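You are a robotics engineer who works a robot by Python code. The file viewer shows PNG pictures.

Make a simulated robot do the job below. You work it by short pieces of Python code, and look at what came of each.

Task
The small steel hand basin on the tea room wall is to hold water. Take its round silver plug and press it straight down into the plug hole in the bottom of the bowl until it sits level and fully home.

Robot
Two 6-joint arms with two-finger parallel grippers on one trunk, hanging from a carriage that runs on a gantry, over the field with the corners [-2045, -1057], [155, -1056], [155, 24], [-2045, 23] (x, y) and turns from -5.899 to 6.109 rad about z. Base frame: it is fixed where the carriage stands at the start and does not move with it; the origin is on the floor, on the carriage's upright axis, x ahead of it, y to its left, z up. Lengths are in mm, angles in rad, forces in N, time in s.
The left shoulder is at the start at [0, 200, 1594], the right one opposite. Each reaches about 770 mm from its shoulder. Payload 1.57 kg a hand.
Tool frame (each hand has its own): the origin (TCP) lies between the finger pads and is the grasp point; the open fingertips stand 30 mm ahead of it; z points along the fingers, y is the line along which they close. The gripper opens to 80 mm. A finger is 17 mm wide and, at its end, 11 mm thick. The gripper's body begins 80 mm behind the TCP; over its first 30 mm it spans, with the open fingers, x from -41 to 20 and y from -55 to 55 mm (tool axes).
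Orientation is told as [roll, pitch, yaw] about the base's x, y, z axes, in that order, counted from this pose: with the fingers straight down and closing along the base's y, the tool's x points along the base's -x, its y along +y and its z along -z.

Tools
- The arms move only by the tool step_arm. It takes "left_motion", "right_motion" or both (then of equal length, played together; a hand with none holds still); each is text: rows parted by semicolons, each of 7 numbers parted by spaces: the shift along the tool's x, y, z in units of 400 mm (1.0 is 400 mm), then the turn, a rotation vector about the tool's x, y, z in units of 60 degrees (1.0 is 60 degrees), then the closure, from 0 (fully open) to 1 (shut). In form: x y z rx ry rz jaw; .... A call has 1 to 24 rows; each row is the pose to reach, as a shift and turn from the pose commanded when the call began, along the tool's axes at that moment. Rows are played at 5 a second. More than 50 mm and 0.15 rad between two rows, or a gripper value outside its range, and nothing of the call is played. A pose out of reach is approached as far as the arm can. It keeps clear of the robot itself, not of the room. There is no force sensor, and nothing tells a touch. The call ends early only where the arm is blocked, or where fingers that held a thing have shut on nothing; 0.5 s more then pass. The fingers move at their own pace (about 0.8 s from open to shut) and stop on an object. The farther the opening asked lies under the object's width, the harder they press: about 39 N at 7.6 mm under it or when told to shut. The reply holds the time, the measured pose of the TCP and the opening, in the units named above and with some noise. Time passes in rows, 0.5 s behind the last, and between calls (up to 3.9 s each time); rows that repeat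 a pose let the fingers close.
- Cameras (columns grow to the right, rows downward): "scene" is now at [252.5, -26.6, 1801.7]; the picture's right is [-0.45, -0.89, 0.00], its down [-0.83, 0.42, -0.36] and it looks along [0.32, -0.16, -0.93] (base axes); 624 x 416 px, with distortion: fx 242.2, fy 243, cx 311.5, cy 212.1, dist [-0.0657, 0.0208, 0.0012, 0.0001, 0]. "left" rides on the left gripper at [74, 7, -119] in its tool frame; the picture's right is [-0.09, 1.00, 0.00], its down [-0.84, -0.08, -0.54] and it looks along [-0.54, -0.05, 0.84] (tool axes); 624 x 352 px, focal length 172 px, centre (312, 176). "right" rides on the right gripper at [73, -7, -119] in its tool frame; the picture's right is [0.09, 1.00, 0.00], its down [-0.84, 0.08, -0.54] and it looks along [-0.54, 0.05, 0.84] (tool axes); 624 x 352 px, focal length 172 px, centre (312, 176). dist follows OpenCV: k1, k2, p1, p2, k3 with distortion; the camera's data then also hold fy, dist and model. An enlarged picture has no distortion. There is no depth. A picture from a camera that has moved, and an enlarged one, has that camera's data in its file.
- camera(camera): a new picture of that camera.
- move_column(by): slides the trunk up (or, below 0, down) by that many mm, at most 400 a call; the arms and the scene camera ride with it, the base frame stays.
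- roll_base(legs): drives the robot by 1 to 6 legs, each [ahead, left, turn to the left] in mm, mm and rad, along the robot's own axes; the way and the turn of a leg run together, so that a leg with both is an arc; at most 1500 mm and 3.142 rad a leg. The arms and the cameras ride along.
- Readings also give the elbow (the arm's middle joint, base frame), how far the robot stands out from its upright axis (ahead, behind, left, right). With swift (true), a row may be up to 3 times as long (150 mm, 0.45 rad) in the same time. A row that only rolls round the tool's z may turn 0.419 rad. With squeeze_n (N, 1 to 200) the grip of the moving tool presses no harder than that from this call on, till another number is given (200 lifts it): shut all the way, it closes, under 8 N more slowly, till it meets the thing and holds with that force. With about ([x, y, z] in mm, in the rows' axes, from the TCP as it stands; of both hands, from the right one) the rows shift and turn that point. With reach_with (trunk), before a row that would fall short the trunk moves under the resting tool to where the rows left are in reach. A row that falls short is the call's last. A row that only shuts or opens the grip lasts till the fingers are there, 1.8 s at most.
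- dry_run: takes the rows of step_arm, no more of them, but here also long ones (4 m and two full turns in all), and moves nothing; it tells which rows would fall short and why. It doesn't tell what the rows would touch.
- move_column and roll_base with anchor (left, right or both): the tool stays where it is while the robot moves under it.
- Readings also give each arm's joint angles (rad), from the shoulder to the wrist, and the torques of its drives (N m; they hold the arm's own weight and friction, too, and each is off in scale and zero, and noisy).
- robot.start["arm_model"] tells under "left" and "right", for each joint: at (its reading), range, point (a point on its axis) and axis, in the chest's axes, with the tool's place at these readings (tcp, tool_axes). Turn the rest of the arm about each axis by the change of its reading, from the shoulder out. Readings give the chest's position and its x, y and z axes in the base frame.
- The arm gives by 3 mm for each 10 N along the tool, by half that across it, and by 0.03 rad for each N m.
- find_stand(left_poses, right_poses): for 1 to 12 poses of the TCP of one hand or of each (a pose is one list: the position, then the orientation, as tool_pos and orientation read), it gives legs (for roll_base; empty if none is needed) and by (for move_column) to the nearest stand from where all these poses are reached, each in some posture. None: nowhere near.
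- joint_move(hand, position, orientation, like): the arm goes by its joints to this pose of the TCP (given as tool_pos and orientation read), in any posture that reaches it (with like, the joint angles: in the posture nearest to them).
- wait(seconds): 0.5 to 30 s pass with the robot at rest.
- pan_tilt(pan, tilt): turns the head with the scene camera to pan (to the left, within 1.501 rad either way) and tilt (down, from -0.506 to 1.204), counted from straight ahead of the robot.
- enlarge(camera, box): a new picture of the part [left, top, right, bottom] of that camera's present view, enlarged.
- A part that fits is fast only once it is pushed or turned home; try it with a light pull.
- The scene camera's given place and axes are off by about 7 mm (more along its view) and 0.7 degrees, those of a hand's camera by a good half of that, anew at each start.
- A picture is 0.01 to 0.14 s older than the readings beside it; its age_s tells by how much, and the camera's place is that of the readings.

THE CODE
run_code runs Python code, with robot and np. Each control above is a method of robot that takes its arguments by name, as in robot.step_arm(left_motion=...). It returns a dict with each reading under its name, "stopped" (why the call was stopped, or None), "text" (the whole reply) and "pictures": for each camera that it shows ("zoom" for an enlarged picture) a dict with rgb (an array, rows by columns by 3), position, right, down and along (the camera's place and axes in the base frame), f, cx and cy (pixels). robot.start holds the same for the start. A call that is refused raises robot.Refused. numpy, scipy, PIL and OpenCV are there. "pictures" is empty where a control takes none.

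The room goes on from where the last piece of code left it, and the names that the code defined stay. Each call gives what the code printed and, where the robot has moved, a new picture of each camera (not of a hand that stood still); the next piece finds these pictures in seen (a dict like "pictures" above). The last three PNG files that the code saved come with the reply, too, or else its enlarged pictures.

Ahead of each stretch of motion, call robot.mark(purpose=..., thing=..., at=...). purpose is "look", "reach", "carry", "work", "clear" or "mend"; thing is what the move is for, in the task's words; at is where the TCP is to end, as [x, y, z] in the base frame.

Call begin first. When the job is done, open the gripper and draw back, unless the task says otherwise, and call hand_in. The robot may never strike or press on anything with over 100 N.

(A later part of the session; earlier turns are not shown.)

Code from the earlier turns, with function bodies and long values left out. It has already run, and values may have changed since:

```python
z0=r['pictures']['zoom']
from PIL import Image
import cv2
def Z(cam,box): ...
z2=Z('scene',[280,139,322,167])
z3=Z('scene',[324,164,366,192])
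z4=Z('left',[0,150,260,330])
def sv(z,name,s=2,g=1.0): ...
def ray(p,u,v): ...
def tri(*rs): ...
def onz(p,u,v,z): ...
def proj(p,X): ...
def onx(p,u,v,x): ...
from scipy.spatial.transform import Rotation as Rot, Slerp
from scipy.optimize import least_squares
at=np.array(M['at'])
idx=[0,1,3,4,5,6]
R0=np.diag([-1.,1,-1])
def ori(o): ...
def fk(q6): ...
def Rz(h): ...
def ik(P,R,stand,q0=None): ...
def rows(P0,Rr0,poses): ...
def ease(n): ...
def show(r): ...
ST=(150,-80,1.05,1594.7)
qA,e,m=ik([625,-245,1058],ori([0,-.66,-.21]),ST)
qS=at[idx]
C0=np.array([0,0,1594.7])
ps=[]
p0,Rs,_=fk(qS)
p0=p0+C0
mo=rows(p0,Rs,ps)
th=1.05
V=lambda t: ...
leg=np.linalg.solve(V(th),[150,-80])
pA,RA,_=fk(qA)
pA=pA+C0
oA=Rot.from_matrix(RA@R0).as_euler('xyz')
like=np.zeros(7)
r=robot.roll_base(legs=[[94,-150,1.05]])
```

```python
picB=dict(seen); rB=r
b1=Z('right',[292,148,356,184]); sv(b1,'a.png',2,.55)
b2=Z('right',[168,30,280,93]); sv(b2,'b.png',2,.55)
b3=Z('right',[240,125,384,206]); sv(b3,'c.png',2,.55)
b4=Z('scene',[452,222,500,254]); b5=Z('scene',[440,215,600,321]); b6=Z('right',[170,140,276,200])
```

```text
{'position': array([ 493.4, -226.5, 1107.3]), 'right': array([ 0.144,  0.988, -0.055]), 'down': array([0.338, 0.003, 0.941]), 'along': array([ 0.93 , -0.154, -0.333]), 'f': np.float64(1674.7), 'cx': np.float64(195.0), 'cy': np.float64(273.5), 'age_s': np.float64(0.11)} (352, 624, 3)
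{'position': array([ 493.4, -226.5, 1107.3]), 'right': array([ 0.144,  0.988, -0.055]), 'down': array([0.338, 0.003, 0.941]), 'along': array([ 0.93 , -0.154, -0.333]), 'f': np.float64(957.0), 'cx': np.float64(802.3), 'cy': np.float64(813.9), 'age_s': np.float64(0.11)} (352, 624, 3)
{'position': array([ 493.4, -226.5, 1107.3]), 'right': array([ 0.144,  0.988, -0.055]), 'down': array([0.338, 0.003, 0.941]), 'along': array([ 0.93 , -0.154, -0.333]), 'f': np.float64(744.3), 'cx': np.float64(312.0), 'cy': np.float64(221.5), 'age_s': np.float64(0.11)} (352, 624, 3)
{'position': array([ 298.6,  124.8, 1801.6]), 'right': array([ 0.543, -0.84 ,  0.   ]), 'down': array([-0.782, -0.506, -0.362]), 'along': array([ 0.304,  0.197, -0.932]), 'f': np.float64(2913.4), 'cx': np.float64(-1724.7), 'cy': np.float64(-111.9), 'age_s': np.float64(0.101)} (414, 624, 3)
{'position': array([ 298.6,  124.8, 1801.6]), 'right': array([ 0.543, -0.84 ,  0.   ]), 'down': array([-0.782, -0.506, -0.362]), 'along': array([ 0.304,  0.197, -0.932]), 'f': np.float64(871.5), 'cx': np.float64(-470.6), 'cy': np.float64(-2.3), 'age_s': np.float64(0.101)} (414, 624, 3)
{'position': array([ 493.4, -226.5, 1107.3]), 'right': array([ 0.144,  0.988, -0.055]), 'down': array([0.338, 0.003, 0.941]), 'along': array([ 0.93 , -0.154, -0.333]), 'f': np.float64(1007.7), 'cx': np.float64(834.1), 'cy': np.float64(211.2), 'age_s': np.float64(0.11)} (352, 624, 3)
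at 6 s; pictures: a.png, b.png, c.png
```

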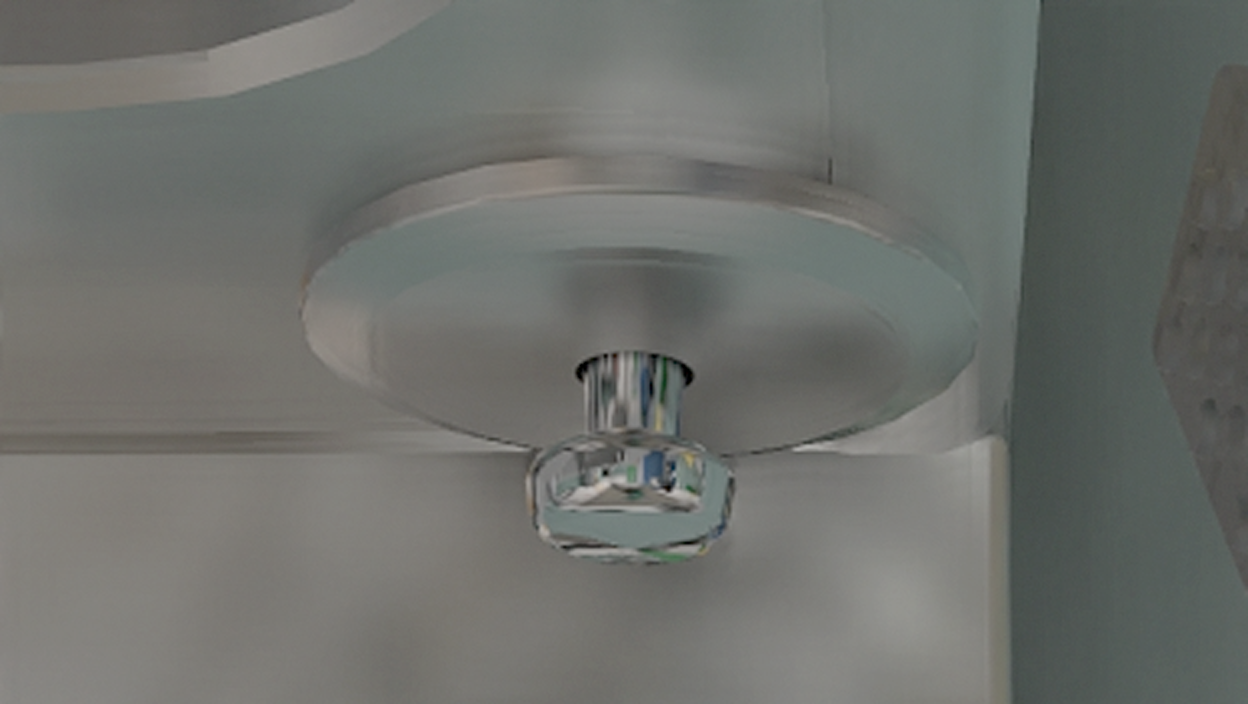

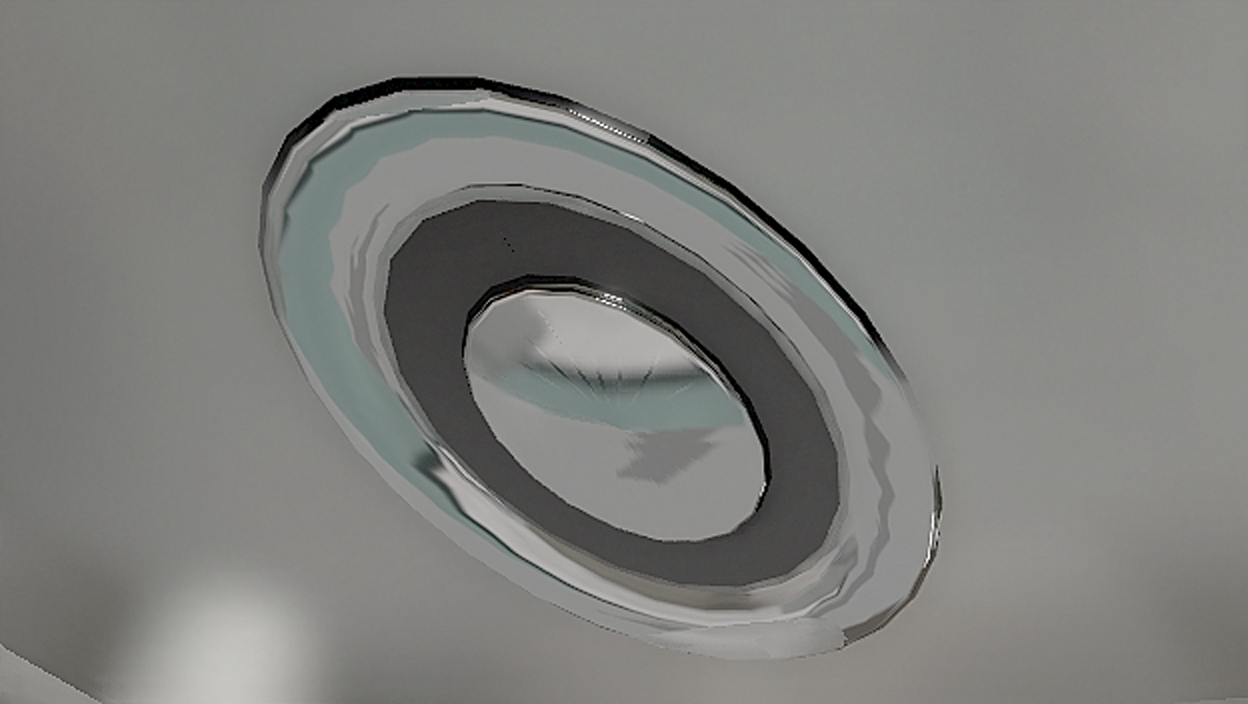

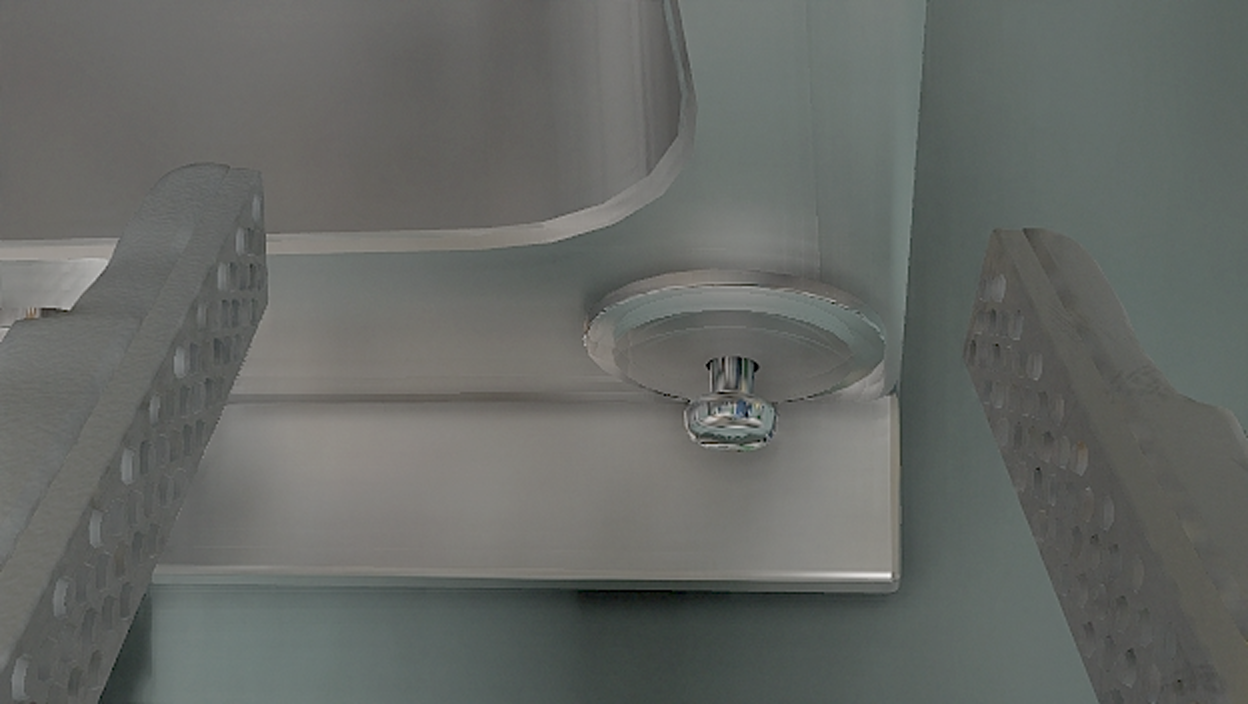

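```python
sv(b4,'a.png',2,.55); sv(b5,'b.png',2,.55); sv(b6,'c.png',2,.55)
print('knob',tri(ray(b1,631/2,497/2),ray(z2,439/1.5,273/1.5)))
print('neck',tri(ray(b1,635/2,374/2),ray(z2,441/1.5,316/1.5)))
print('drain apex',tri(ray(b2,614/2,424/2),ray(z3,470/1.5,302/1.5)))
print('splash corner',tri(ray(b3,893/2,578/2),ray(z2,152/1.5,88/1.5)))
def totool(p,r):
    R=ori(r['right_orientation']); P=np.array(r['right_tool_pos']); q=dict(p)
    q['position']=R.T@(p['position']-P)
    for k in('right','down','along'): q[k]=R.T@p[k]
    return q
t3=totool(b3,rB); print(t3['position'])
for u,v in ((262,171),(268,302),(995,229),(963,355)): print(onz(t3,u/2,v/2,30))
```

```text
knob (array([ 784.7, -247.7,  996.6]), [4.8, 4.8])
neck (array([ 784.4, -247.5,  984.2]), [5.0, 5.0])
drain apex (array([ 642.5, -383.2,  897.7]), [1.3, 1.3])
splash corner (array([ 829.9, -213.4, 1017.8]), [4.9, 4.9])
[  72.769   -5.618 -119.053]
[  8.148 -38.455  30.   ]
[ -7.551 -38.416  30.   ]
[ 8.605 40.818 30.   ]
[-7.197 40.699 30.   ]
at 6 s; pictures: a.png, b.png, c.png
```

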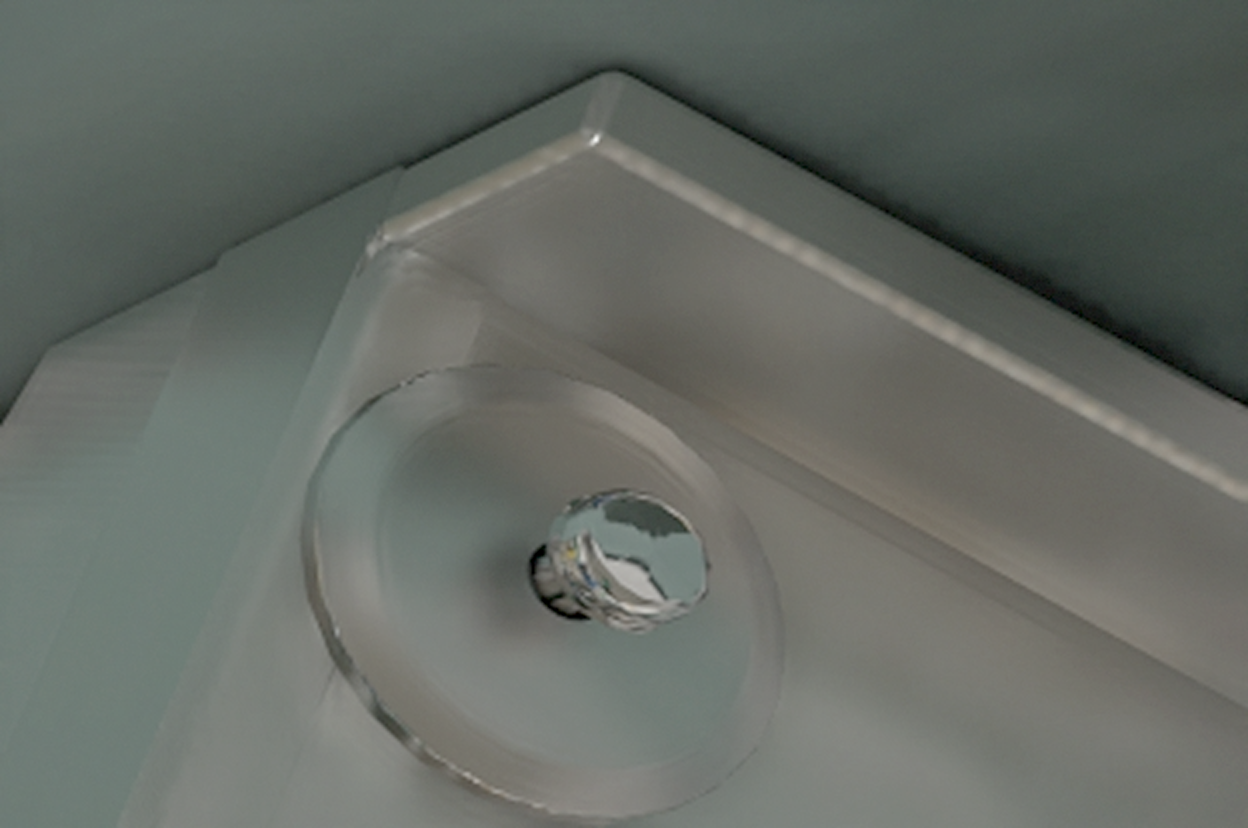

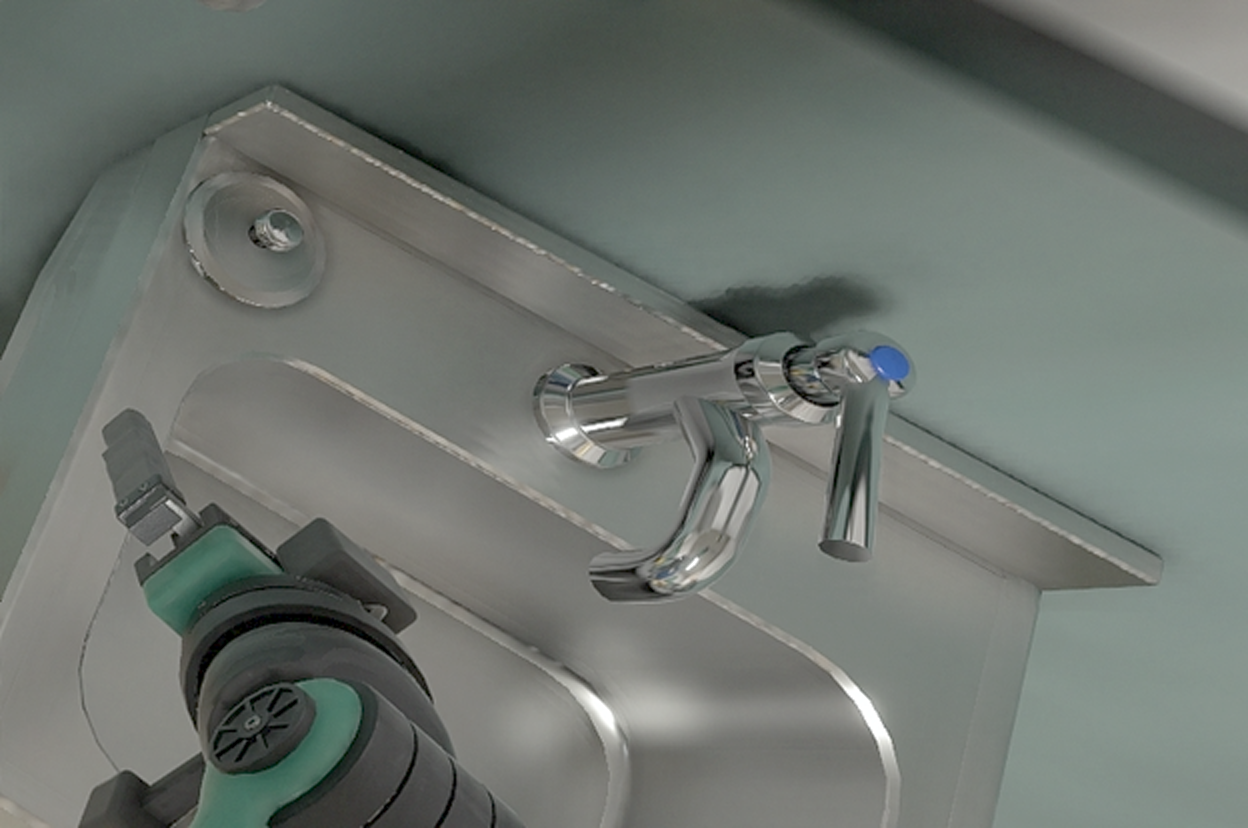

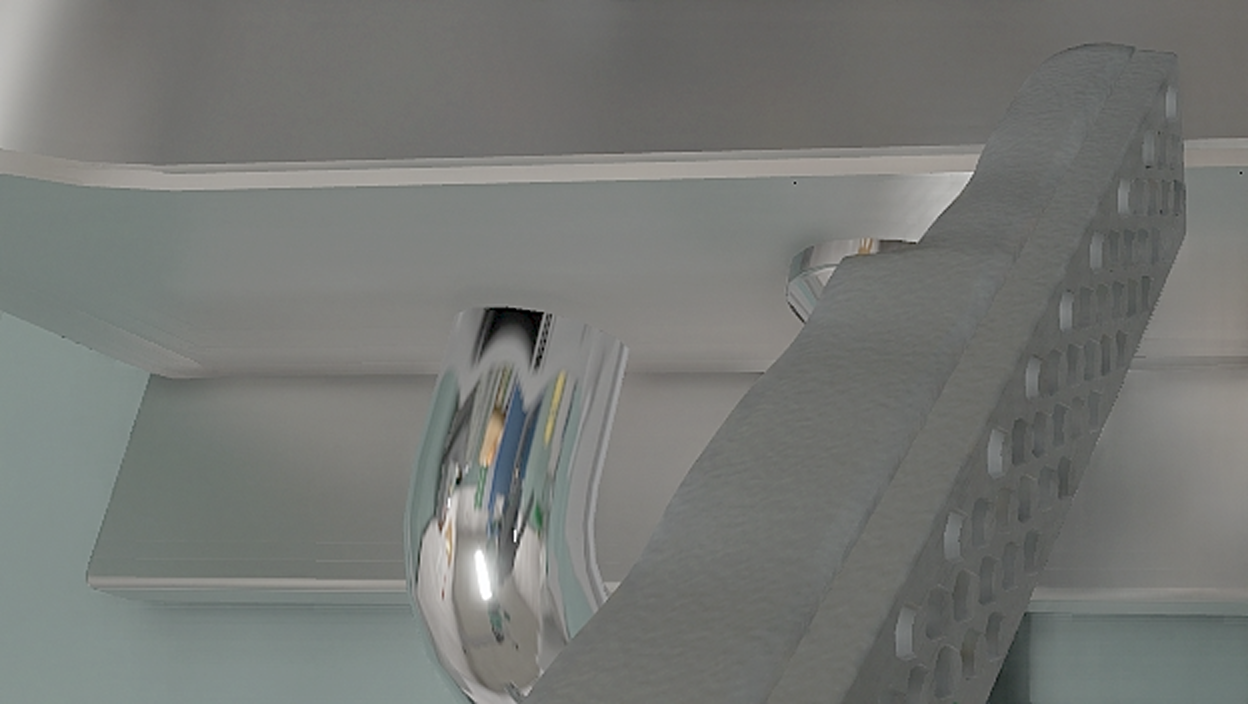

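```python
obs=[] # (cam, shot, pic, u, v, name)
def O(cam,shot,p,s,**k):
    for n,(u,v) in k.items(): obs.append((cam,shot,p,u/s,v/s,n))
O('s','s0',z2,1.5,knob=(439,273),neck=(441,316),spl=(152,88))
O('s','s0',z3,1.5,apex=(470,302))
O('s','s0',z0,1,corner=(241,367),lever=(307,108),top=(272,62),spout=(297,165),spr=(370,48))
O('l','l0',z4,2,corner=(388,287),lever=(379,602),top=(511,581),spout=(447,433),spr=(398,450))
O('s','s1',b4,2,knob=(626,561),neck=(570,580),spl=(595,139))
O('s','s1',b5,2,lever=(845,551),top=(888,362),spout=(610,578),spr=(1157,581))
O('r','r1',b1,2,knob=(631,497),neck=(635,374))
O('r','r1',b2,2,apex=(614,424))
O('r','r1',b3,2,spl=(893,578))
O('r','r1',b6,2,spr=(90,582),spout=(542,335))
tips=[(t3,u/2,v/2,np.array(X)) for (u,v),X in zip(((262,171),(268,302),(995,229),(963,355)),([8,-40,30],[-8,-40,30],[8,40,30],[-8,40,30]))]
def CM(p): return np.stack([p['right'],p['down'],p['along']],1)
def corr(p,c):
    q=dict(p); R=CM(p); q['position']=p['position']+R@c[:3]; R=R@Rot.from_rotvec(c[3:]).as_matrix()
    q['right'],q['down'],q['along']=R.T; return q
def BA(extra=None):
    names=sorted({o[5] for o in obs}); shots=sorted({o[1] for o in obs}); cams=['s','l','r']
    X0=np.concatenate([tri(*[ray(o[2],o[3],o[4]) for o in obs if o[5]==n])[0] for n in names])
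    def un(x):
        n=len(names)*3
        return dict(zip(names,x[:n].reshape(-1,3))),dict(zip(cams,x[n:n+18].reshape(-1,6))),dict(zip(shots,x[n+18:].reshape(-1,6)))
    def f(x):
        X,C,S=un(x); res=[]
        for cam,shot,p,u,v,n in obs:
            q=corr(p,C[cam]+S[shot]); d=(X[n]-q['position'])@q['along']
            sg=dict(knob=.5,neck=.4,apex=.5,spl=.6).get(n,2.)
            res+=list((proj(q,X[n])-[u,v])*d/p['f']/sg)
        for p,u,v,Xt in tips: res+=list((proj(corr(p,C['r']),Xt)-[u,v])*165/p['f']/1.0)
        for c,k in zip(cams,(1,.55,.55)): res+=list(C[c]/(k*np.array([4,4,7,.007,.007,.007])))
        for s in shots: res+=list(S[s]/(np.array([.7,.7,.7,.002,.002,.002])*(2 if s[1:]=='0' else 1)))
        if extra: res+=list(extra(X))
        return np.array(res)
    s=least_squares(f,np.r_[X0,np.zeros(18+6*len(shots))],x_scale='jac'); X,C,S=un(s.x)
    sd=un(np.sqrt(np.diag(np.linalg.inv(s.jac.T@s.jac))))[0]
    for n in names: print(n,X[n].round(1),sd[n].round(1))
    print(C,s.cost); return X,C,S
X,C,S=BA(lambda X:(X['knob']-X['neck'])[:2]/.3)
```

```text
apex [ 672.8 -415.8  855. ] [4.  3.5 5.3]
corner [ 499.5 -222.9  971.9] [2.6 2.6 3. ]
knob [ 798.2 -254.7  993. ] [3.2 1.3 1.8]
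lever [ 717.8 -415.7 1121.2] [3.5 2.9 2.7]
neck [ 798.2 -254.7  980.1] [3.2 1.3 1.8]
spl [ 840.9 -218.9 1017.1] [3.4 1.3 1.8]
spout [ 711.5 -414.4 1017.8] [3.4 2.7 2.6]
spr [ 841.7 -613.3 1018.2] [4.4 4.  3. ]
top [ 802.8 -413.6 1119.6] [4.  2.9 2.8]
{'s': array([ 1.011, -4.793, -0.018,  0.008,  0.005, -0.01 ]), 'l': array([-0.359, -0.105,  1.141, -0.   ,  0.   ,  0.001]), 'r': array([-0.996,  0.566, -1.918,  0.   , -0.001,  0.001])} 5.973552230619824
at 6 s; pictures: none, as the robot has not moved
```

```python
b7=Z('scene',[432,280,522,340])
q=corr(b7,C['s']+S['s1']); R=ori(rB['right_orientation']); P=np.array(rB['right_tool_pos'])
im=cv2.resize((255*(b7['rgb']/255.)**.55).astype(np.uint8),None,fx=2,fy=2,interpolation=cv2.INTER_CUBIC)
box=np.array([t3['position']+a*t3['right']+b*t3['down']+c*t3['along'] for a in(-21,21) for b in(-21,21) for c in(0,-23)])
uv=proj(q,box@R.T+P)*2
for i in range(8):
    for k in (1,2,4):
        if i^k>i: cv2.line(im,tuple(uv[i].astype(int)),tuple(uv[i^k].astype(int)),(255,0,0),1)
Image.fromarray(im).save('a.png')
st=(148.6,-79.4,1.043,1594.)
for th in (.38,.42,.46,.5):
    Rg=ori([0,-th,-.16]); Pg=X['knob']-22.5*Rg[:,2]; print(th,Pg,*ik(Pg,Rg,st))
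    for yw in (-.6,-.8,-1.):
        Rd=ori([0,-th,yw]); Pd=X['apex']+[0,0,16]-22.5*Rd[:,2]; B=box@Rd.T+Pd-[*X['apex'][:2],0]
        print('   ',yw,B[B[:,0].argmin()].round(0),B[B[:,1].argmax()].round(0),B[:,2].min().round(0),*ik(Pd,Rd,(*st[:3],1500)))
```

```text
{'position': array([ 298.6,  124.8, 1801.6]), 'right': array([ 0.543, -0.84 ,  0.   ]), 'down': array([-0.782, -0.506, -0.362]), 'along': array([ 0.304,  0.197, -0.932]), 'f': np.float64(1544.0), 'cx': np.float64(-783.1), 'cy': np.float64(-437.5), 'age_s': np.float64(0.101)} (414, 624, 3)
0.38 [ 789.943 -253.344 1013.893] [ 1.197  0.61   0.46  -0.003 -0.69   0.008] 0.0 0.27
    -0.6 [-140.   60.  972.] [-119.   97.  971.] 958.0 [ 1.631  0.325  0.843 -0.006 -0.788  0.016] 0.0 0.172
    -0.8 [-125.   87.  972.] [-97. 118. 971.] 958.0 [ 1.577  0.338  0.821 -0.137 -0.797  0.344] 0.0 0.163
    -1.0 [-105.  110.  972.] [-72. 135. 971.] 958.0 [ 1.526  0.376  0.758 -0.254 -0.816  0.662] 0.0 0.144
0.42 [ 789.125 -253.212 1013.542] [ 1.197  0.545  0.571 -0.004 -0.696  0.008] 0.0 0.264
    -0.6 [-143.   62.  966.] [-122.   99.  965.] 952.0 [ 1.631  0.292  0.878 -0.007 -0.75   0.017] 0.0 0.21
    -0.8 [-128.   89.  966.] [-100.  121.  965.] 952.0 [ 1.569  0.306  0.855 -0.16  -0.762  0.368] 0.0 0.198
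    -1.0 [-107.  113.  966.] [-74. 139. 965.] 952.0 [ 1.513  0.346  0.789 -0.295 -0.789  0.702] 0.0 0.171
0.46 [ 788.321 -253.083 1013.159] [ 1.197  0.496  0.642 -0.004 -0.678  0.009] 0.0 0.282
    -0.6 [-146.   64.  960.] [-125.  101.  959.] 947.0 [ 1.63   0.262  0.904 -0.009 -0.706  0.018] 0.0 0.237
    -0.8 [-130.   92.  960.] [-103.  124.  959.] 947.0 [ 1.562  0.277  0.881 -0.188 -0.722  0.395] 0.0 0.238
    -1.0 [-109.  116.  960.] [-76. 142. 959.] 947.0 [ 1.499  0.32   0.811 -0.34  -0.76   0.748] 0.0 0.2
0.5 [ 787.533 -252.956 1012.743] [ 1.197  0.456  0.693 -0.005 -0.649  0.009] 0.0 0.311
    -0.6 [-149.   66.  954.] [-128.  103.  952.] 941.0 [ 1.63   0.235  0.923 -0.01  -0.658  0.019] 0.0 0.237
    -0.8 [-133.   95.  954.] [-105.  126.  952.] 941.0 [ 1.554  0.251  0.898 -0.22  -0.679  0.428] 0.0 0.281
    -1.0 [-111.  119.  954.] [-78. 144. 952.] 941.0 [ 1.485  0.298  0.825 -0.392 -0.727  0.801] 0.0 0.233
at 6 s; pictures: a.png
```

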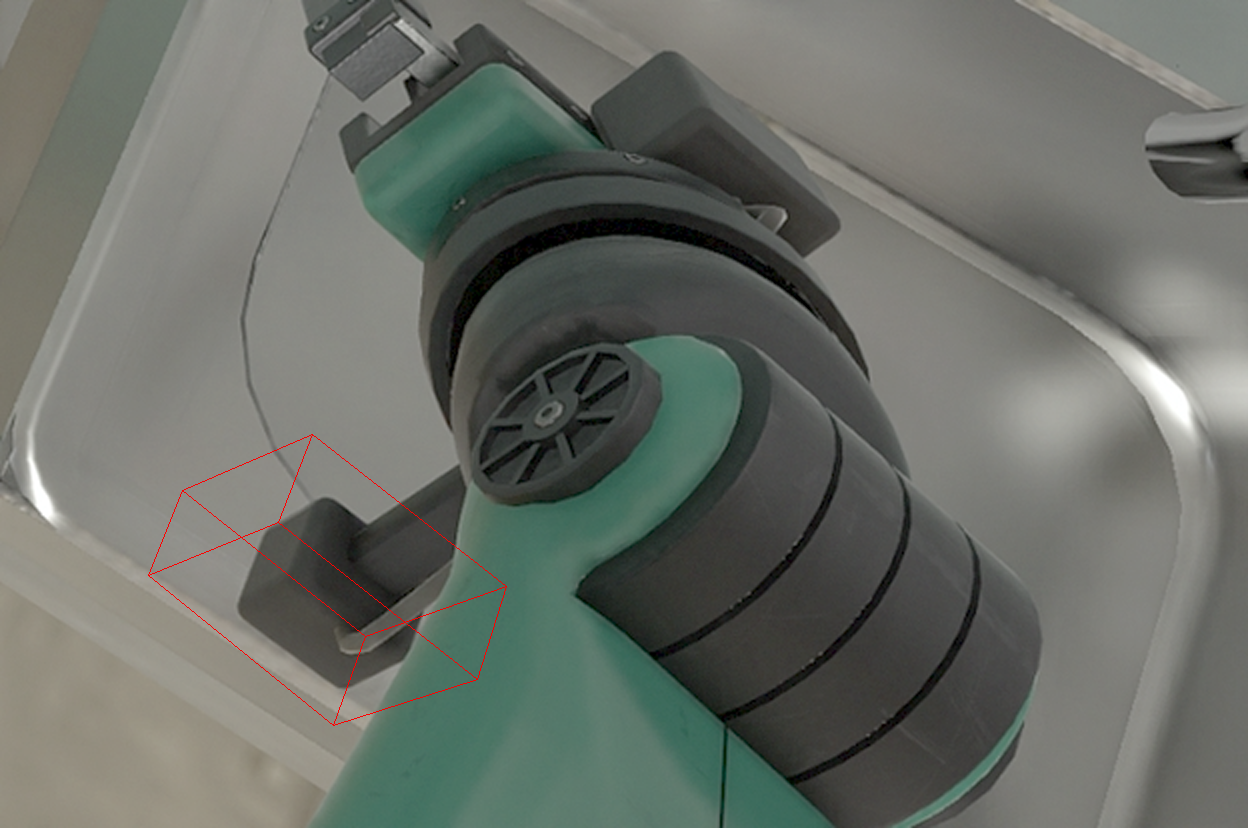

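```python
TH=.40
def cur(r): return np.array(r['right_tool_pos']),ori(r['right_orientation'])
def stand(r):
    a=np.array(r['chest axes'])[0]; c=r['chest position']; return (c[0],c[1],np.arctan2(a[1],a[0]),c[2])
def bez(pts,s):
    pts=[np.array(p,float) for p in pts]
    while len(pts)>1: pts=[a+(b-a)*s for a,b in zip(pts,pts[1:])]
    return pts[0]
P0,Rr0=cur(rB)
Rg=ori([0,-TH,-.16]); Pg=X['knob']-22.5*Rg[:,2]; Pp=Pg-28*Rg[:,2]
ps=[]
for s in ease(9):
    ps.append((bez([P0,[740,-249,1062],Pp],s),ori(bez([rB['right_orientation'],[0,-.55,-.18],[0,-.44,-.16]],s)),.45*s))
chk=[ik(p,R,stand(rB)) for p,R,j in ps]; print([c[2] for c in chk],Pp)
mo=rows(P0,Rr0,ps); d=robot.dry_run(right_motion=mo)['text']; print(d)
if 'would fall short' not in d and min(c[2] for c in chk)>0:
    robot.mark(purpose='reach',thing='round silver plug',at=[float(x) for x in Pg])
    r=robot.step_arm(right_motion=mo); show(r); rC=r; cmd=ps[-1]
    c1=Z('right',[262,108,376,172]); sv(c1,'a.png',2,.55)
    c2=Z('scene',[452,222,500,254]); sv(c2,'b.png',2,.55)
```

```text
[0.132, 0.085, 0.04, 0.007, -0.007, -0.004, 0.011, 0.031, 0.045] [ 778.768 -251.541 1039.511]
every row is in reach
at 6 s; pictures: scene
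```

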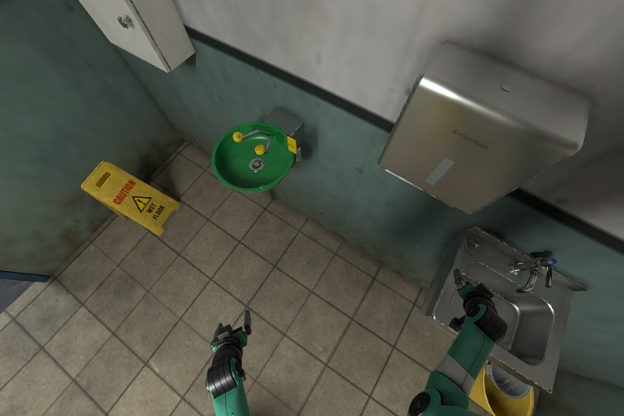

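```python
ps=[]
for s in ease(9):
    ps.append((bez([P0,[740,-249,1058],Pp],s),ori(bez([rB['right_orientation'],[0,-.61,-.18],[0,-.44,-.16]],s)),.45*s))
chk=[ik(p,R,stand(rB)) for p,R,j in ps]; print([c[2] for c in chk],Pp)
mo=rows(P0,Rr0,ps); d=robot.dry_run(right_motion=mo)['text']; print(d)
if 'would fall short' not in d and min(c[2] for c in chk)>0:
    robot.mark(purpose='reach',thing='round silver plug',at=[float(x) for x in Pp])
    r=robot.step_arm(right_motion=mo); show(r); rC=r; cmd=ps[-1]
    c1=Z('right',[252,108,386,184]); sv(c1,'a.png',2,.55)
    c2=Z('scene',[452,222,500,254]); sv(c2,'b.png',2,.55)
```

```text
[0.144, 0.115, 0.084, 0.058, 0.041, 0.033, 0.033, 0.039, 0.045] [ 778.768 -251.541 1039.511]
every row is in reach
stopped None
t 8.6
right_tool_pos [779.4, -249.7, 1039.8]
right_orientation [0.002, -0.439, -0.163]
right_opening 43.0
right_joint angles [1.192, 0.389, 0.0, 0.965, -0.009, -0.916, 0.019]
right_joint torques [0.6, 9.92, -0.2, 3.5, 0.0, 0.24, -0.14]
robot x, y, heading [150.1, -83.2, 1.041]
chest position [148.7, -79.5, 1594.0]
{'position': array([ 662.6, -237.8, 1116. ]), 'right': array([ 0.08 ,  0.996, -0.04 ]), 'down': array([ 0.534, -0.009,  0.845]), 'along': array([ 0.841, -0.089, -0.533]), 'f': np.float64(795.5), 'cx': np.float64(279.6), 'cy': np.float64(314.9), 'age_s': np.float64(0.098)} (352, 624, 3)
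{'position': array([ 298.7,  124.8, 1801.6]), 'right': array([ 0.544, -0.839,  0.   ]), 'down': array([-0.782, -0.507, -0.362]), 'along': array([ 0.304,  0.197, -0.932]), 'f': np.float64(2913.4), 'cx': np.float64(-1724.7), 'cy': np.float64(-111.9), 'age_s': np.float64(0.123)} (414, 624, 3)
at 9 s; pictures: scene, right, a.png, b.png
```

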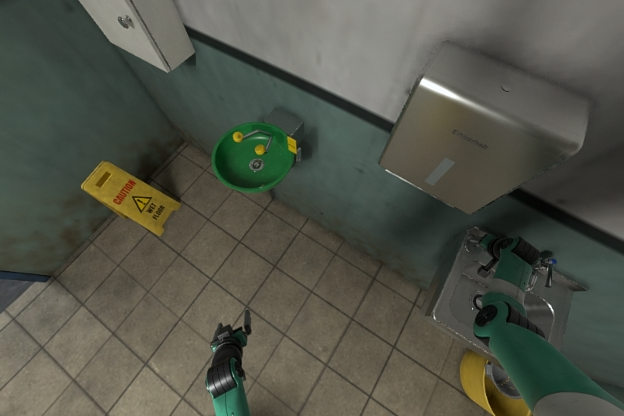

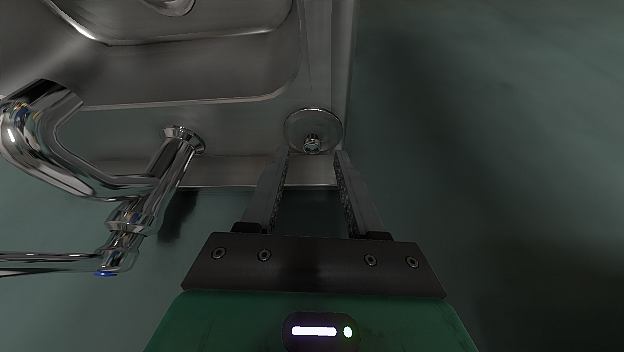

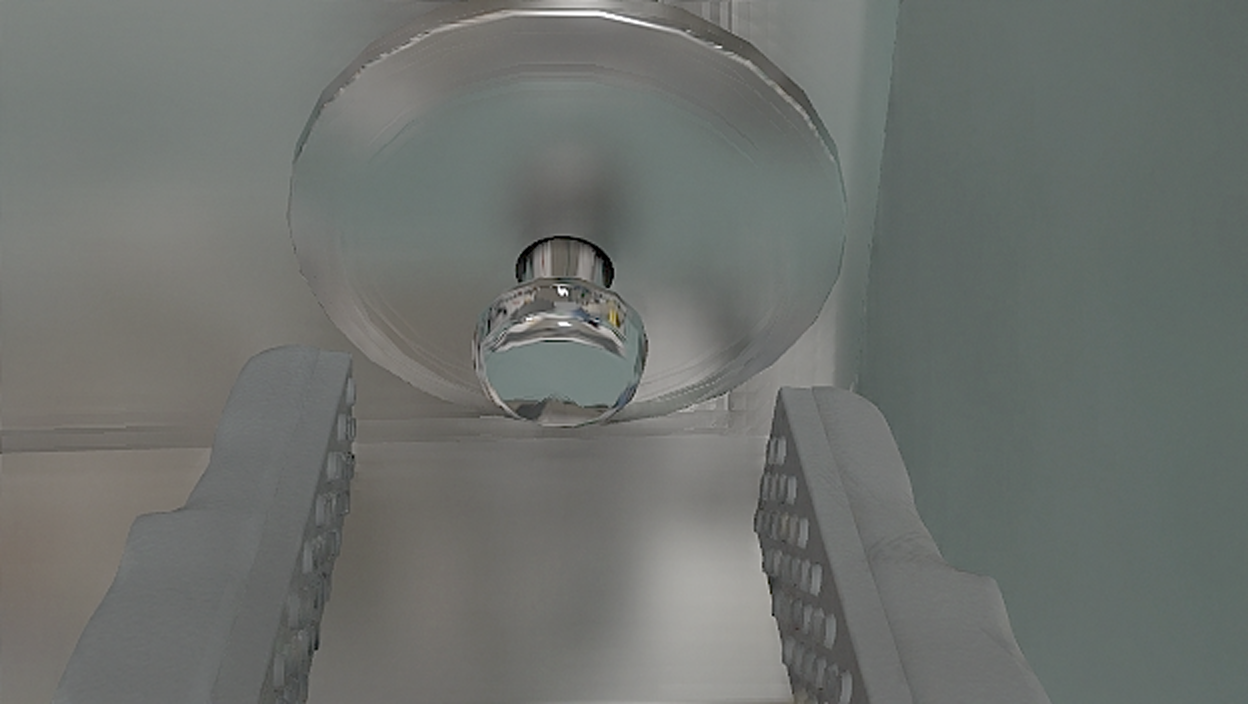

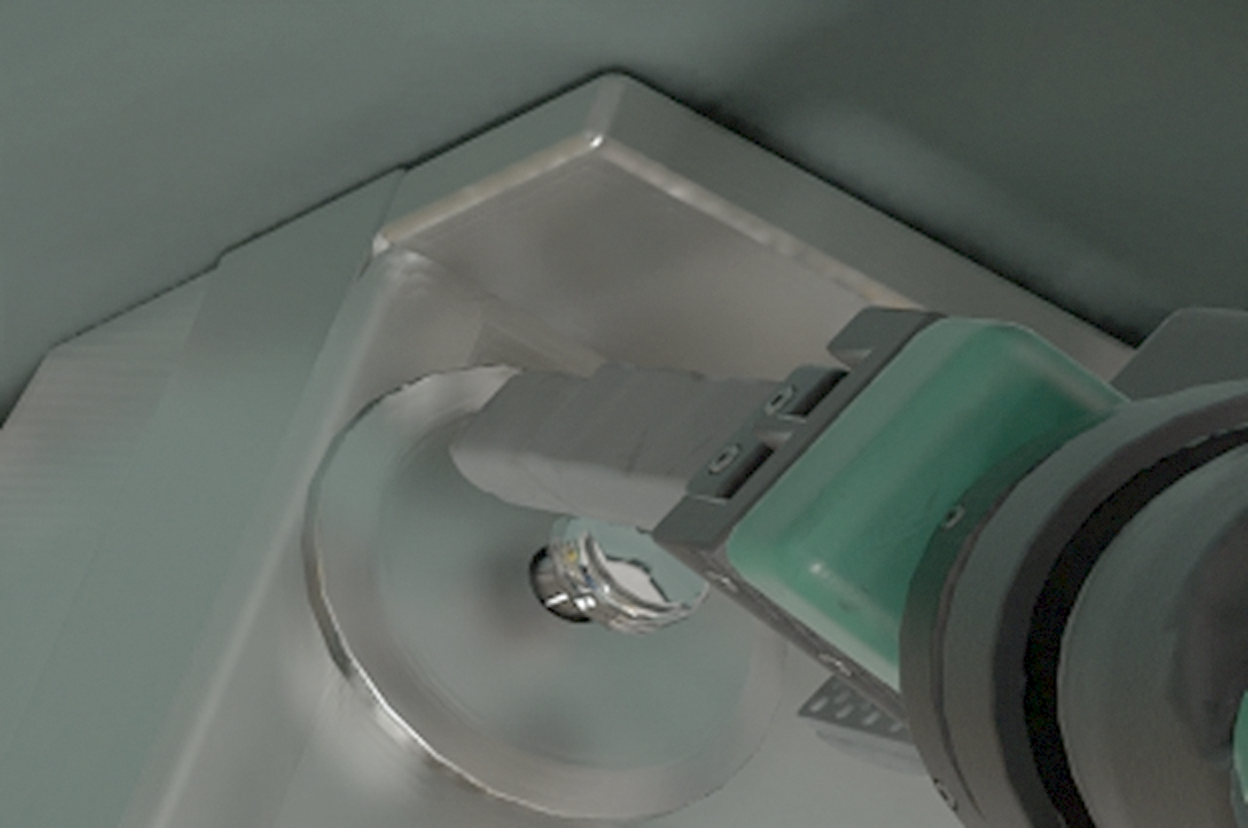

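```python
picC=dict(seen)
O('r','r2',c1,2,knob=(561,353),neck=(565,271))
tc=totool(c1,rC)
for (u,v),Xt in zip(((352,355),(353,480),(780,389),(754,516)),([8,-21.5,30],[-8,-21.5,30],[8,21.5,30],[-8,21.5,30])):
    print(onz(corr(tc,C['r']),u/2,v/2,30)); tips.append((tc,u/2,v/2,np.array(Xt)))
X,C,S=BA(lambda X:(X['knob']-X['neck'])[:2]/.3)
for p,sh,w,wd in ((b1,'r1',208,674),(c1,'r2',175,558)):
    q=corr(p,C['r']+S[sh]); print('knob dia',w/2*((X['knob']-q['position'])@q['along'])/p['f'],'disc',wd/2*((X['neck']-[0,0,4]-q['position'])@q['along'])/p['f'])
q=corr(z2,C['s']+S['s0']); print(362/1.5*((X['neck']-[0,0,4]-q['position'])@q['along'])/z2['f'])
P,R=cur(rC); q=corr(c2,C['s']+S['s1'])
print(proj(q,np.array([[8,-21.5,30],[8,21.5,30],[8,32,28],[-8,32,28]])@R.T+P)*2)
print('knob in tool',R.T@(X['knob']-P))
c3=Z('right',[90,0,230,79]); sv(c3,'a.png',2,.55)
c4=Z('right',[0,60,370,290]); sv(c4,'b.png',2,.55)
```

```text
[  8.838 -23.748  30.   ]
[ -5.382 -23.353  30.   ]
[ 9.144 20.042 30.   ]
[-5.742 19.699 30.   ]
apex [ 673.2 -414.9  855.8] [3.3 3.  5. ]
corner [ 499.9 -222.4  972.4] [2.3 2.5 3. ]
knob [ 798.3 -253.8  993.9] [2.2 0.8 1.7]
lever [ 718.1 -414.9 1121.8] [2.8 2.6 2.7]
neck [ 798.3 -253.8  981. ] [2.2 0.8 1.7]
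spl [ 841.  -218.1 1018. ] [2.4 0.9 1.7]
spout [ 711.9 -413.6 1018.5] [2.7 2.3 2.5]
spr [ 841.9 -612.2 1019. ] [3.6 3.5 2.9]
top [ 803.  -412.8 1120.2] [3.2 2.6 2.8]
{'s': array([ 0.943, -4.938, -0.176,  0.008,  0.005, -0.01 ]), 'l': array([-0.266,  0.038,  1.263, -0.001,  0.   ,  0.001]), 'r': array([-0.203,  1.291, -1.914, -0.   , -0.001,  0.001])} 12.635854670048928
knob dia 20.34443958292996 disc 67.06430229444577
knob dia 20.082523953844916 disc 67.20224370474736
67.2825898091577
[[785.88  703.619]
 [507.319 498.422]
 [445.509 450.045]
 [526.829 363.887]]
knob in tool [ 2.031 -1.115 49.74 ]
{'position': array([ 662.6, -237.8, 1116. ]), 'right': array([ 0.08 ,  0.996, -0.04 ]), 'down': array([ 0.534, -0.009,  0.845]), 'along': array([ 0.841, -0.089, -0.533]), 'f': np.float64(765.3), 'cx': np.float64(989.3), 'cy': np.float64(784.2), 'age_s': np.float64(0.098)} (352, 624, 3)
{'position': array([ 662.6, -237.8, 1116. ]), 'right': array([ 0.08 ,  0.996, -0.04 ]), 'down': array([ 0.534, -0.009,  0.845]), 'along': array([ 0.841, -0.089, -0.533]), 'f': np.float64(262.9), 'cx': np.float64(477.5), 'cy': np.float64(177.5), 'age_s': np.float64(0.098)} (352, 624, 3)
at 9 s; pictures: a.png, b.png
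```

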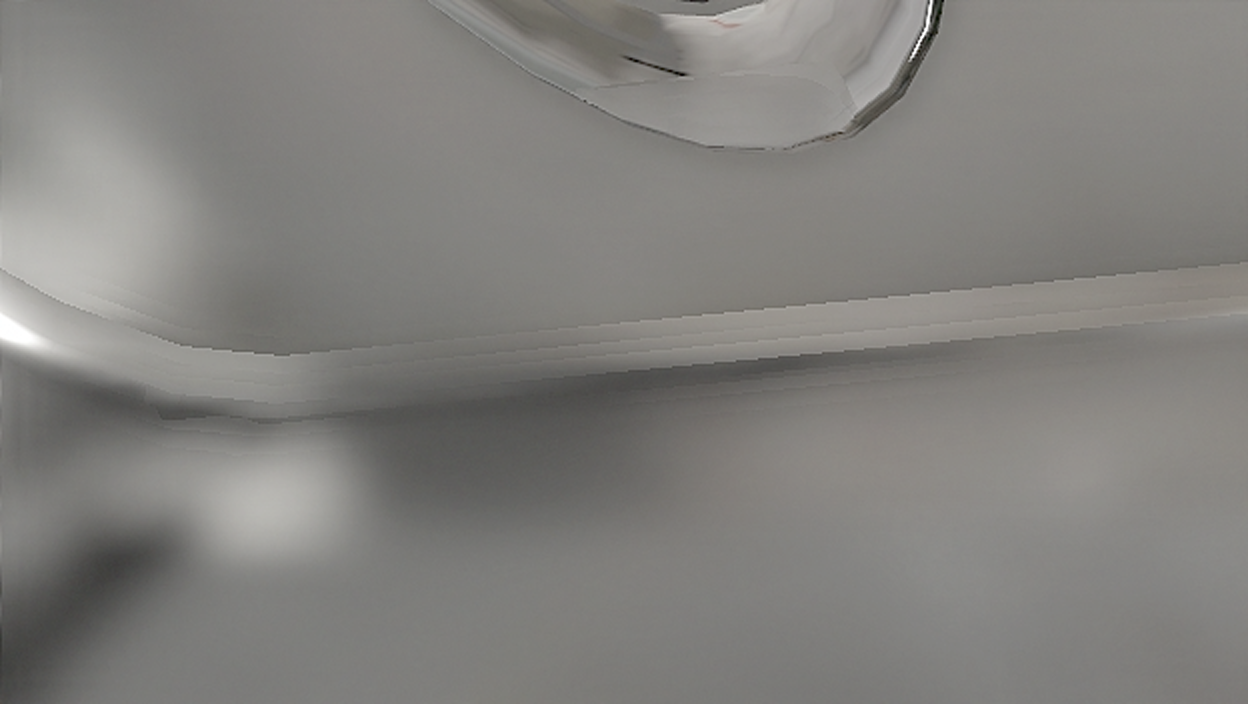

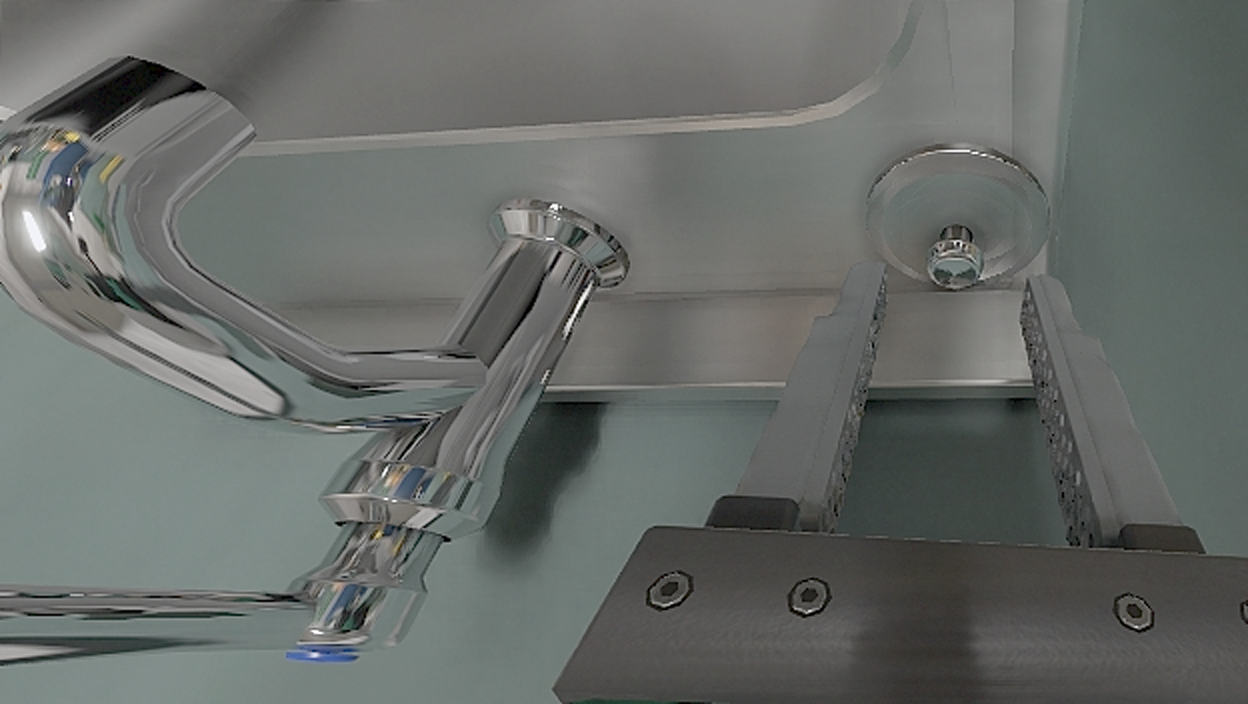

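```python
tips=tips[:4]
Pc,Rc,j0=cmd
K=Pc+Rc@[.8,0,49.7]; Rg=ori([0,-TH,-.16]); Pg=K-22.8*Rg[:,2]; print(K,Pg)
ps=[(Pc+(Pg-Pc)*s,ori([0,-.44+(.44-TH)*s,-.16]),j0+(.58-j0)*s) for s in ease(5)]
ps+=[(Pg,Rg,.66),(Pg,Rg,1.)]
robot.mark(purpose='reach',thing='round silver plug',at=[float(x) for x in Pg])
r=robot.step_arm(right_motion=rows(Pc,Rc,ps)); show(r); rD=r; cmd=ps[-1]
d1=Z('right',[232,106,392,196]); sv(d1,'a.png',2,.55)
d2=Z('scene',[452,222,500,254]); sv(d2,'b.png',2,.55)
```

```text
[ 798.952 -254.798  994.204] [ 790.187 -253.384 1015.205]
stopped None
t 10.9
right_tool_pos [790.9, -253.5, 1014.7]
right_orientation [-0.001, -0.401, -0.164]
right_opening 19.0
right_joint angles [1.194, 0.572, 0.0, 0.531, -0.007, -0.702, 0.017]
right_joint torques [0.06, 10.64, -0.48, 3.07, 0.09, 0.37, -0.18]
robot x, y, heading [150.1, -83.2, 1.041]
chest position [148.7, -79.5, 1594.0]
{'position': array([ 677.2, -241.1, 1096.2]), 'right': array([ 0.079,  0.996, -0.036]), 'down': array([ 0.563, -0.015,  0.826]), 'along': array([ 0.823, -0.085, -0.562]), 'f': np.float64(669.9), 'cx': np.float64(312.0), 'cy': np.float64(273.5), 'age_s': np.float64(0.097)} (352, 624, 3)
{'position': array([ 298.7,  124.8, 1801.7]), 'right': array([ 0.544, -0.839,  0.   ]), 'down': array([-0.782, -0.507, -0.362]), 'along': array([ 0.304,  0.197, -0.932]), 'f': np.float64(2913.4), 'cx': np.float64(-1724.7), 'cy': np.float64(-111.9), 'age_s': np.float64(0.122)} (414, 624, 3)
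at 11 s; pictures: scene, right, a.png, b.png
```

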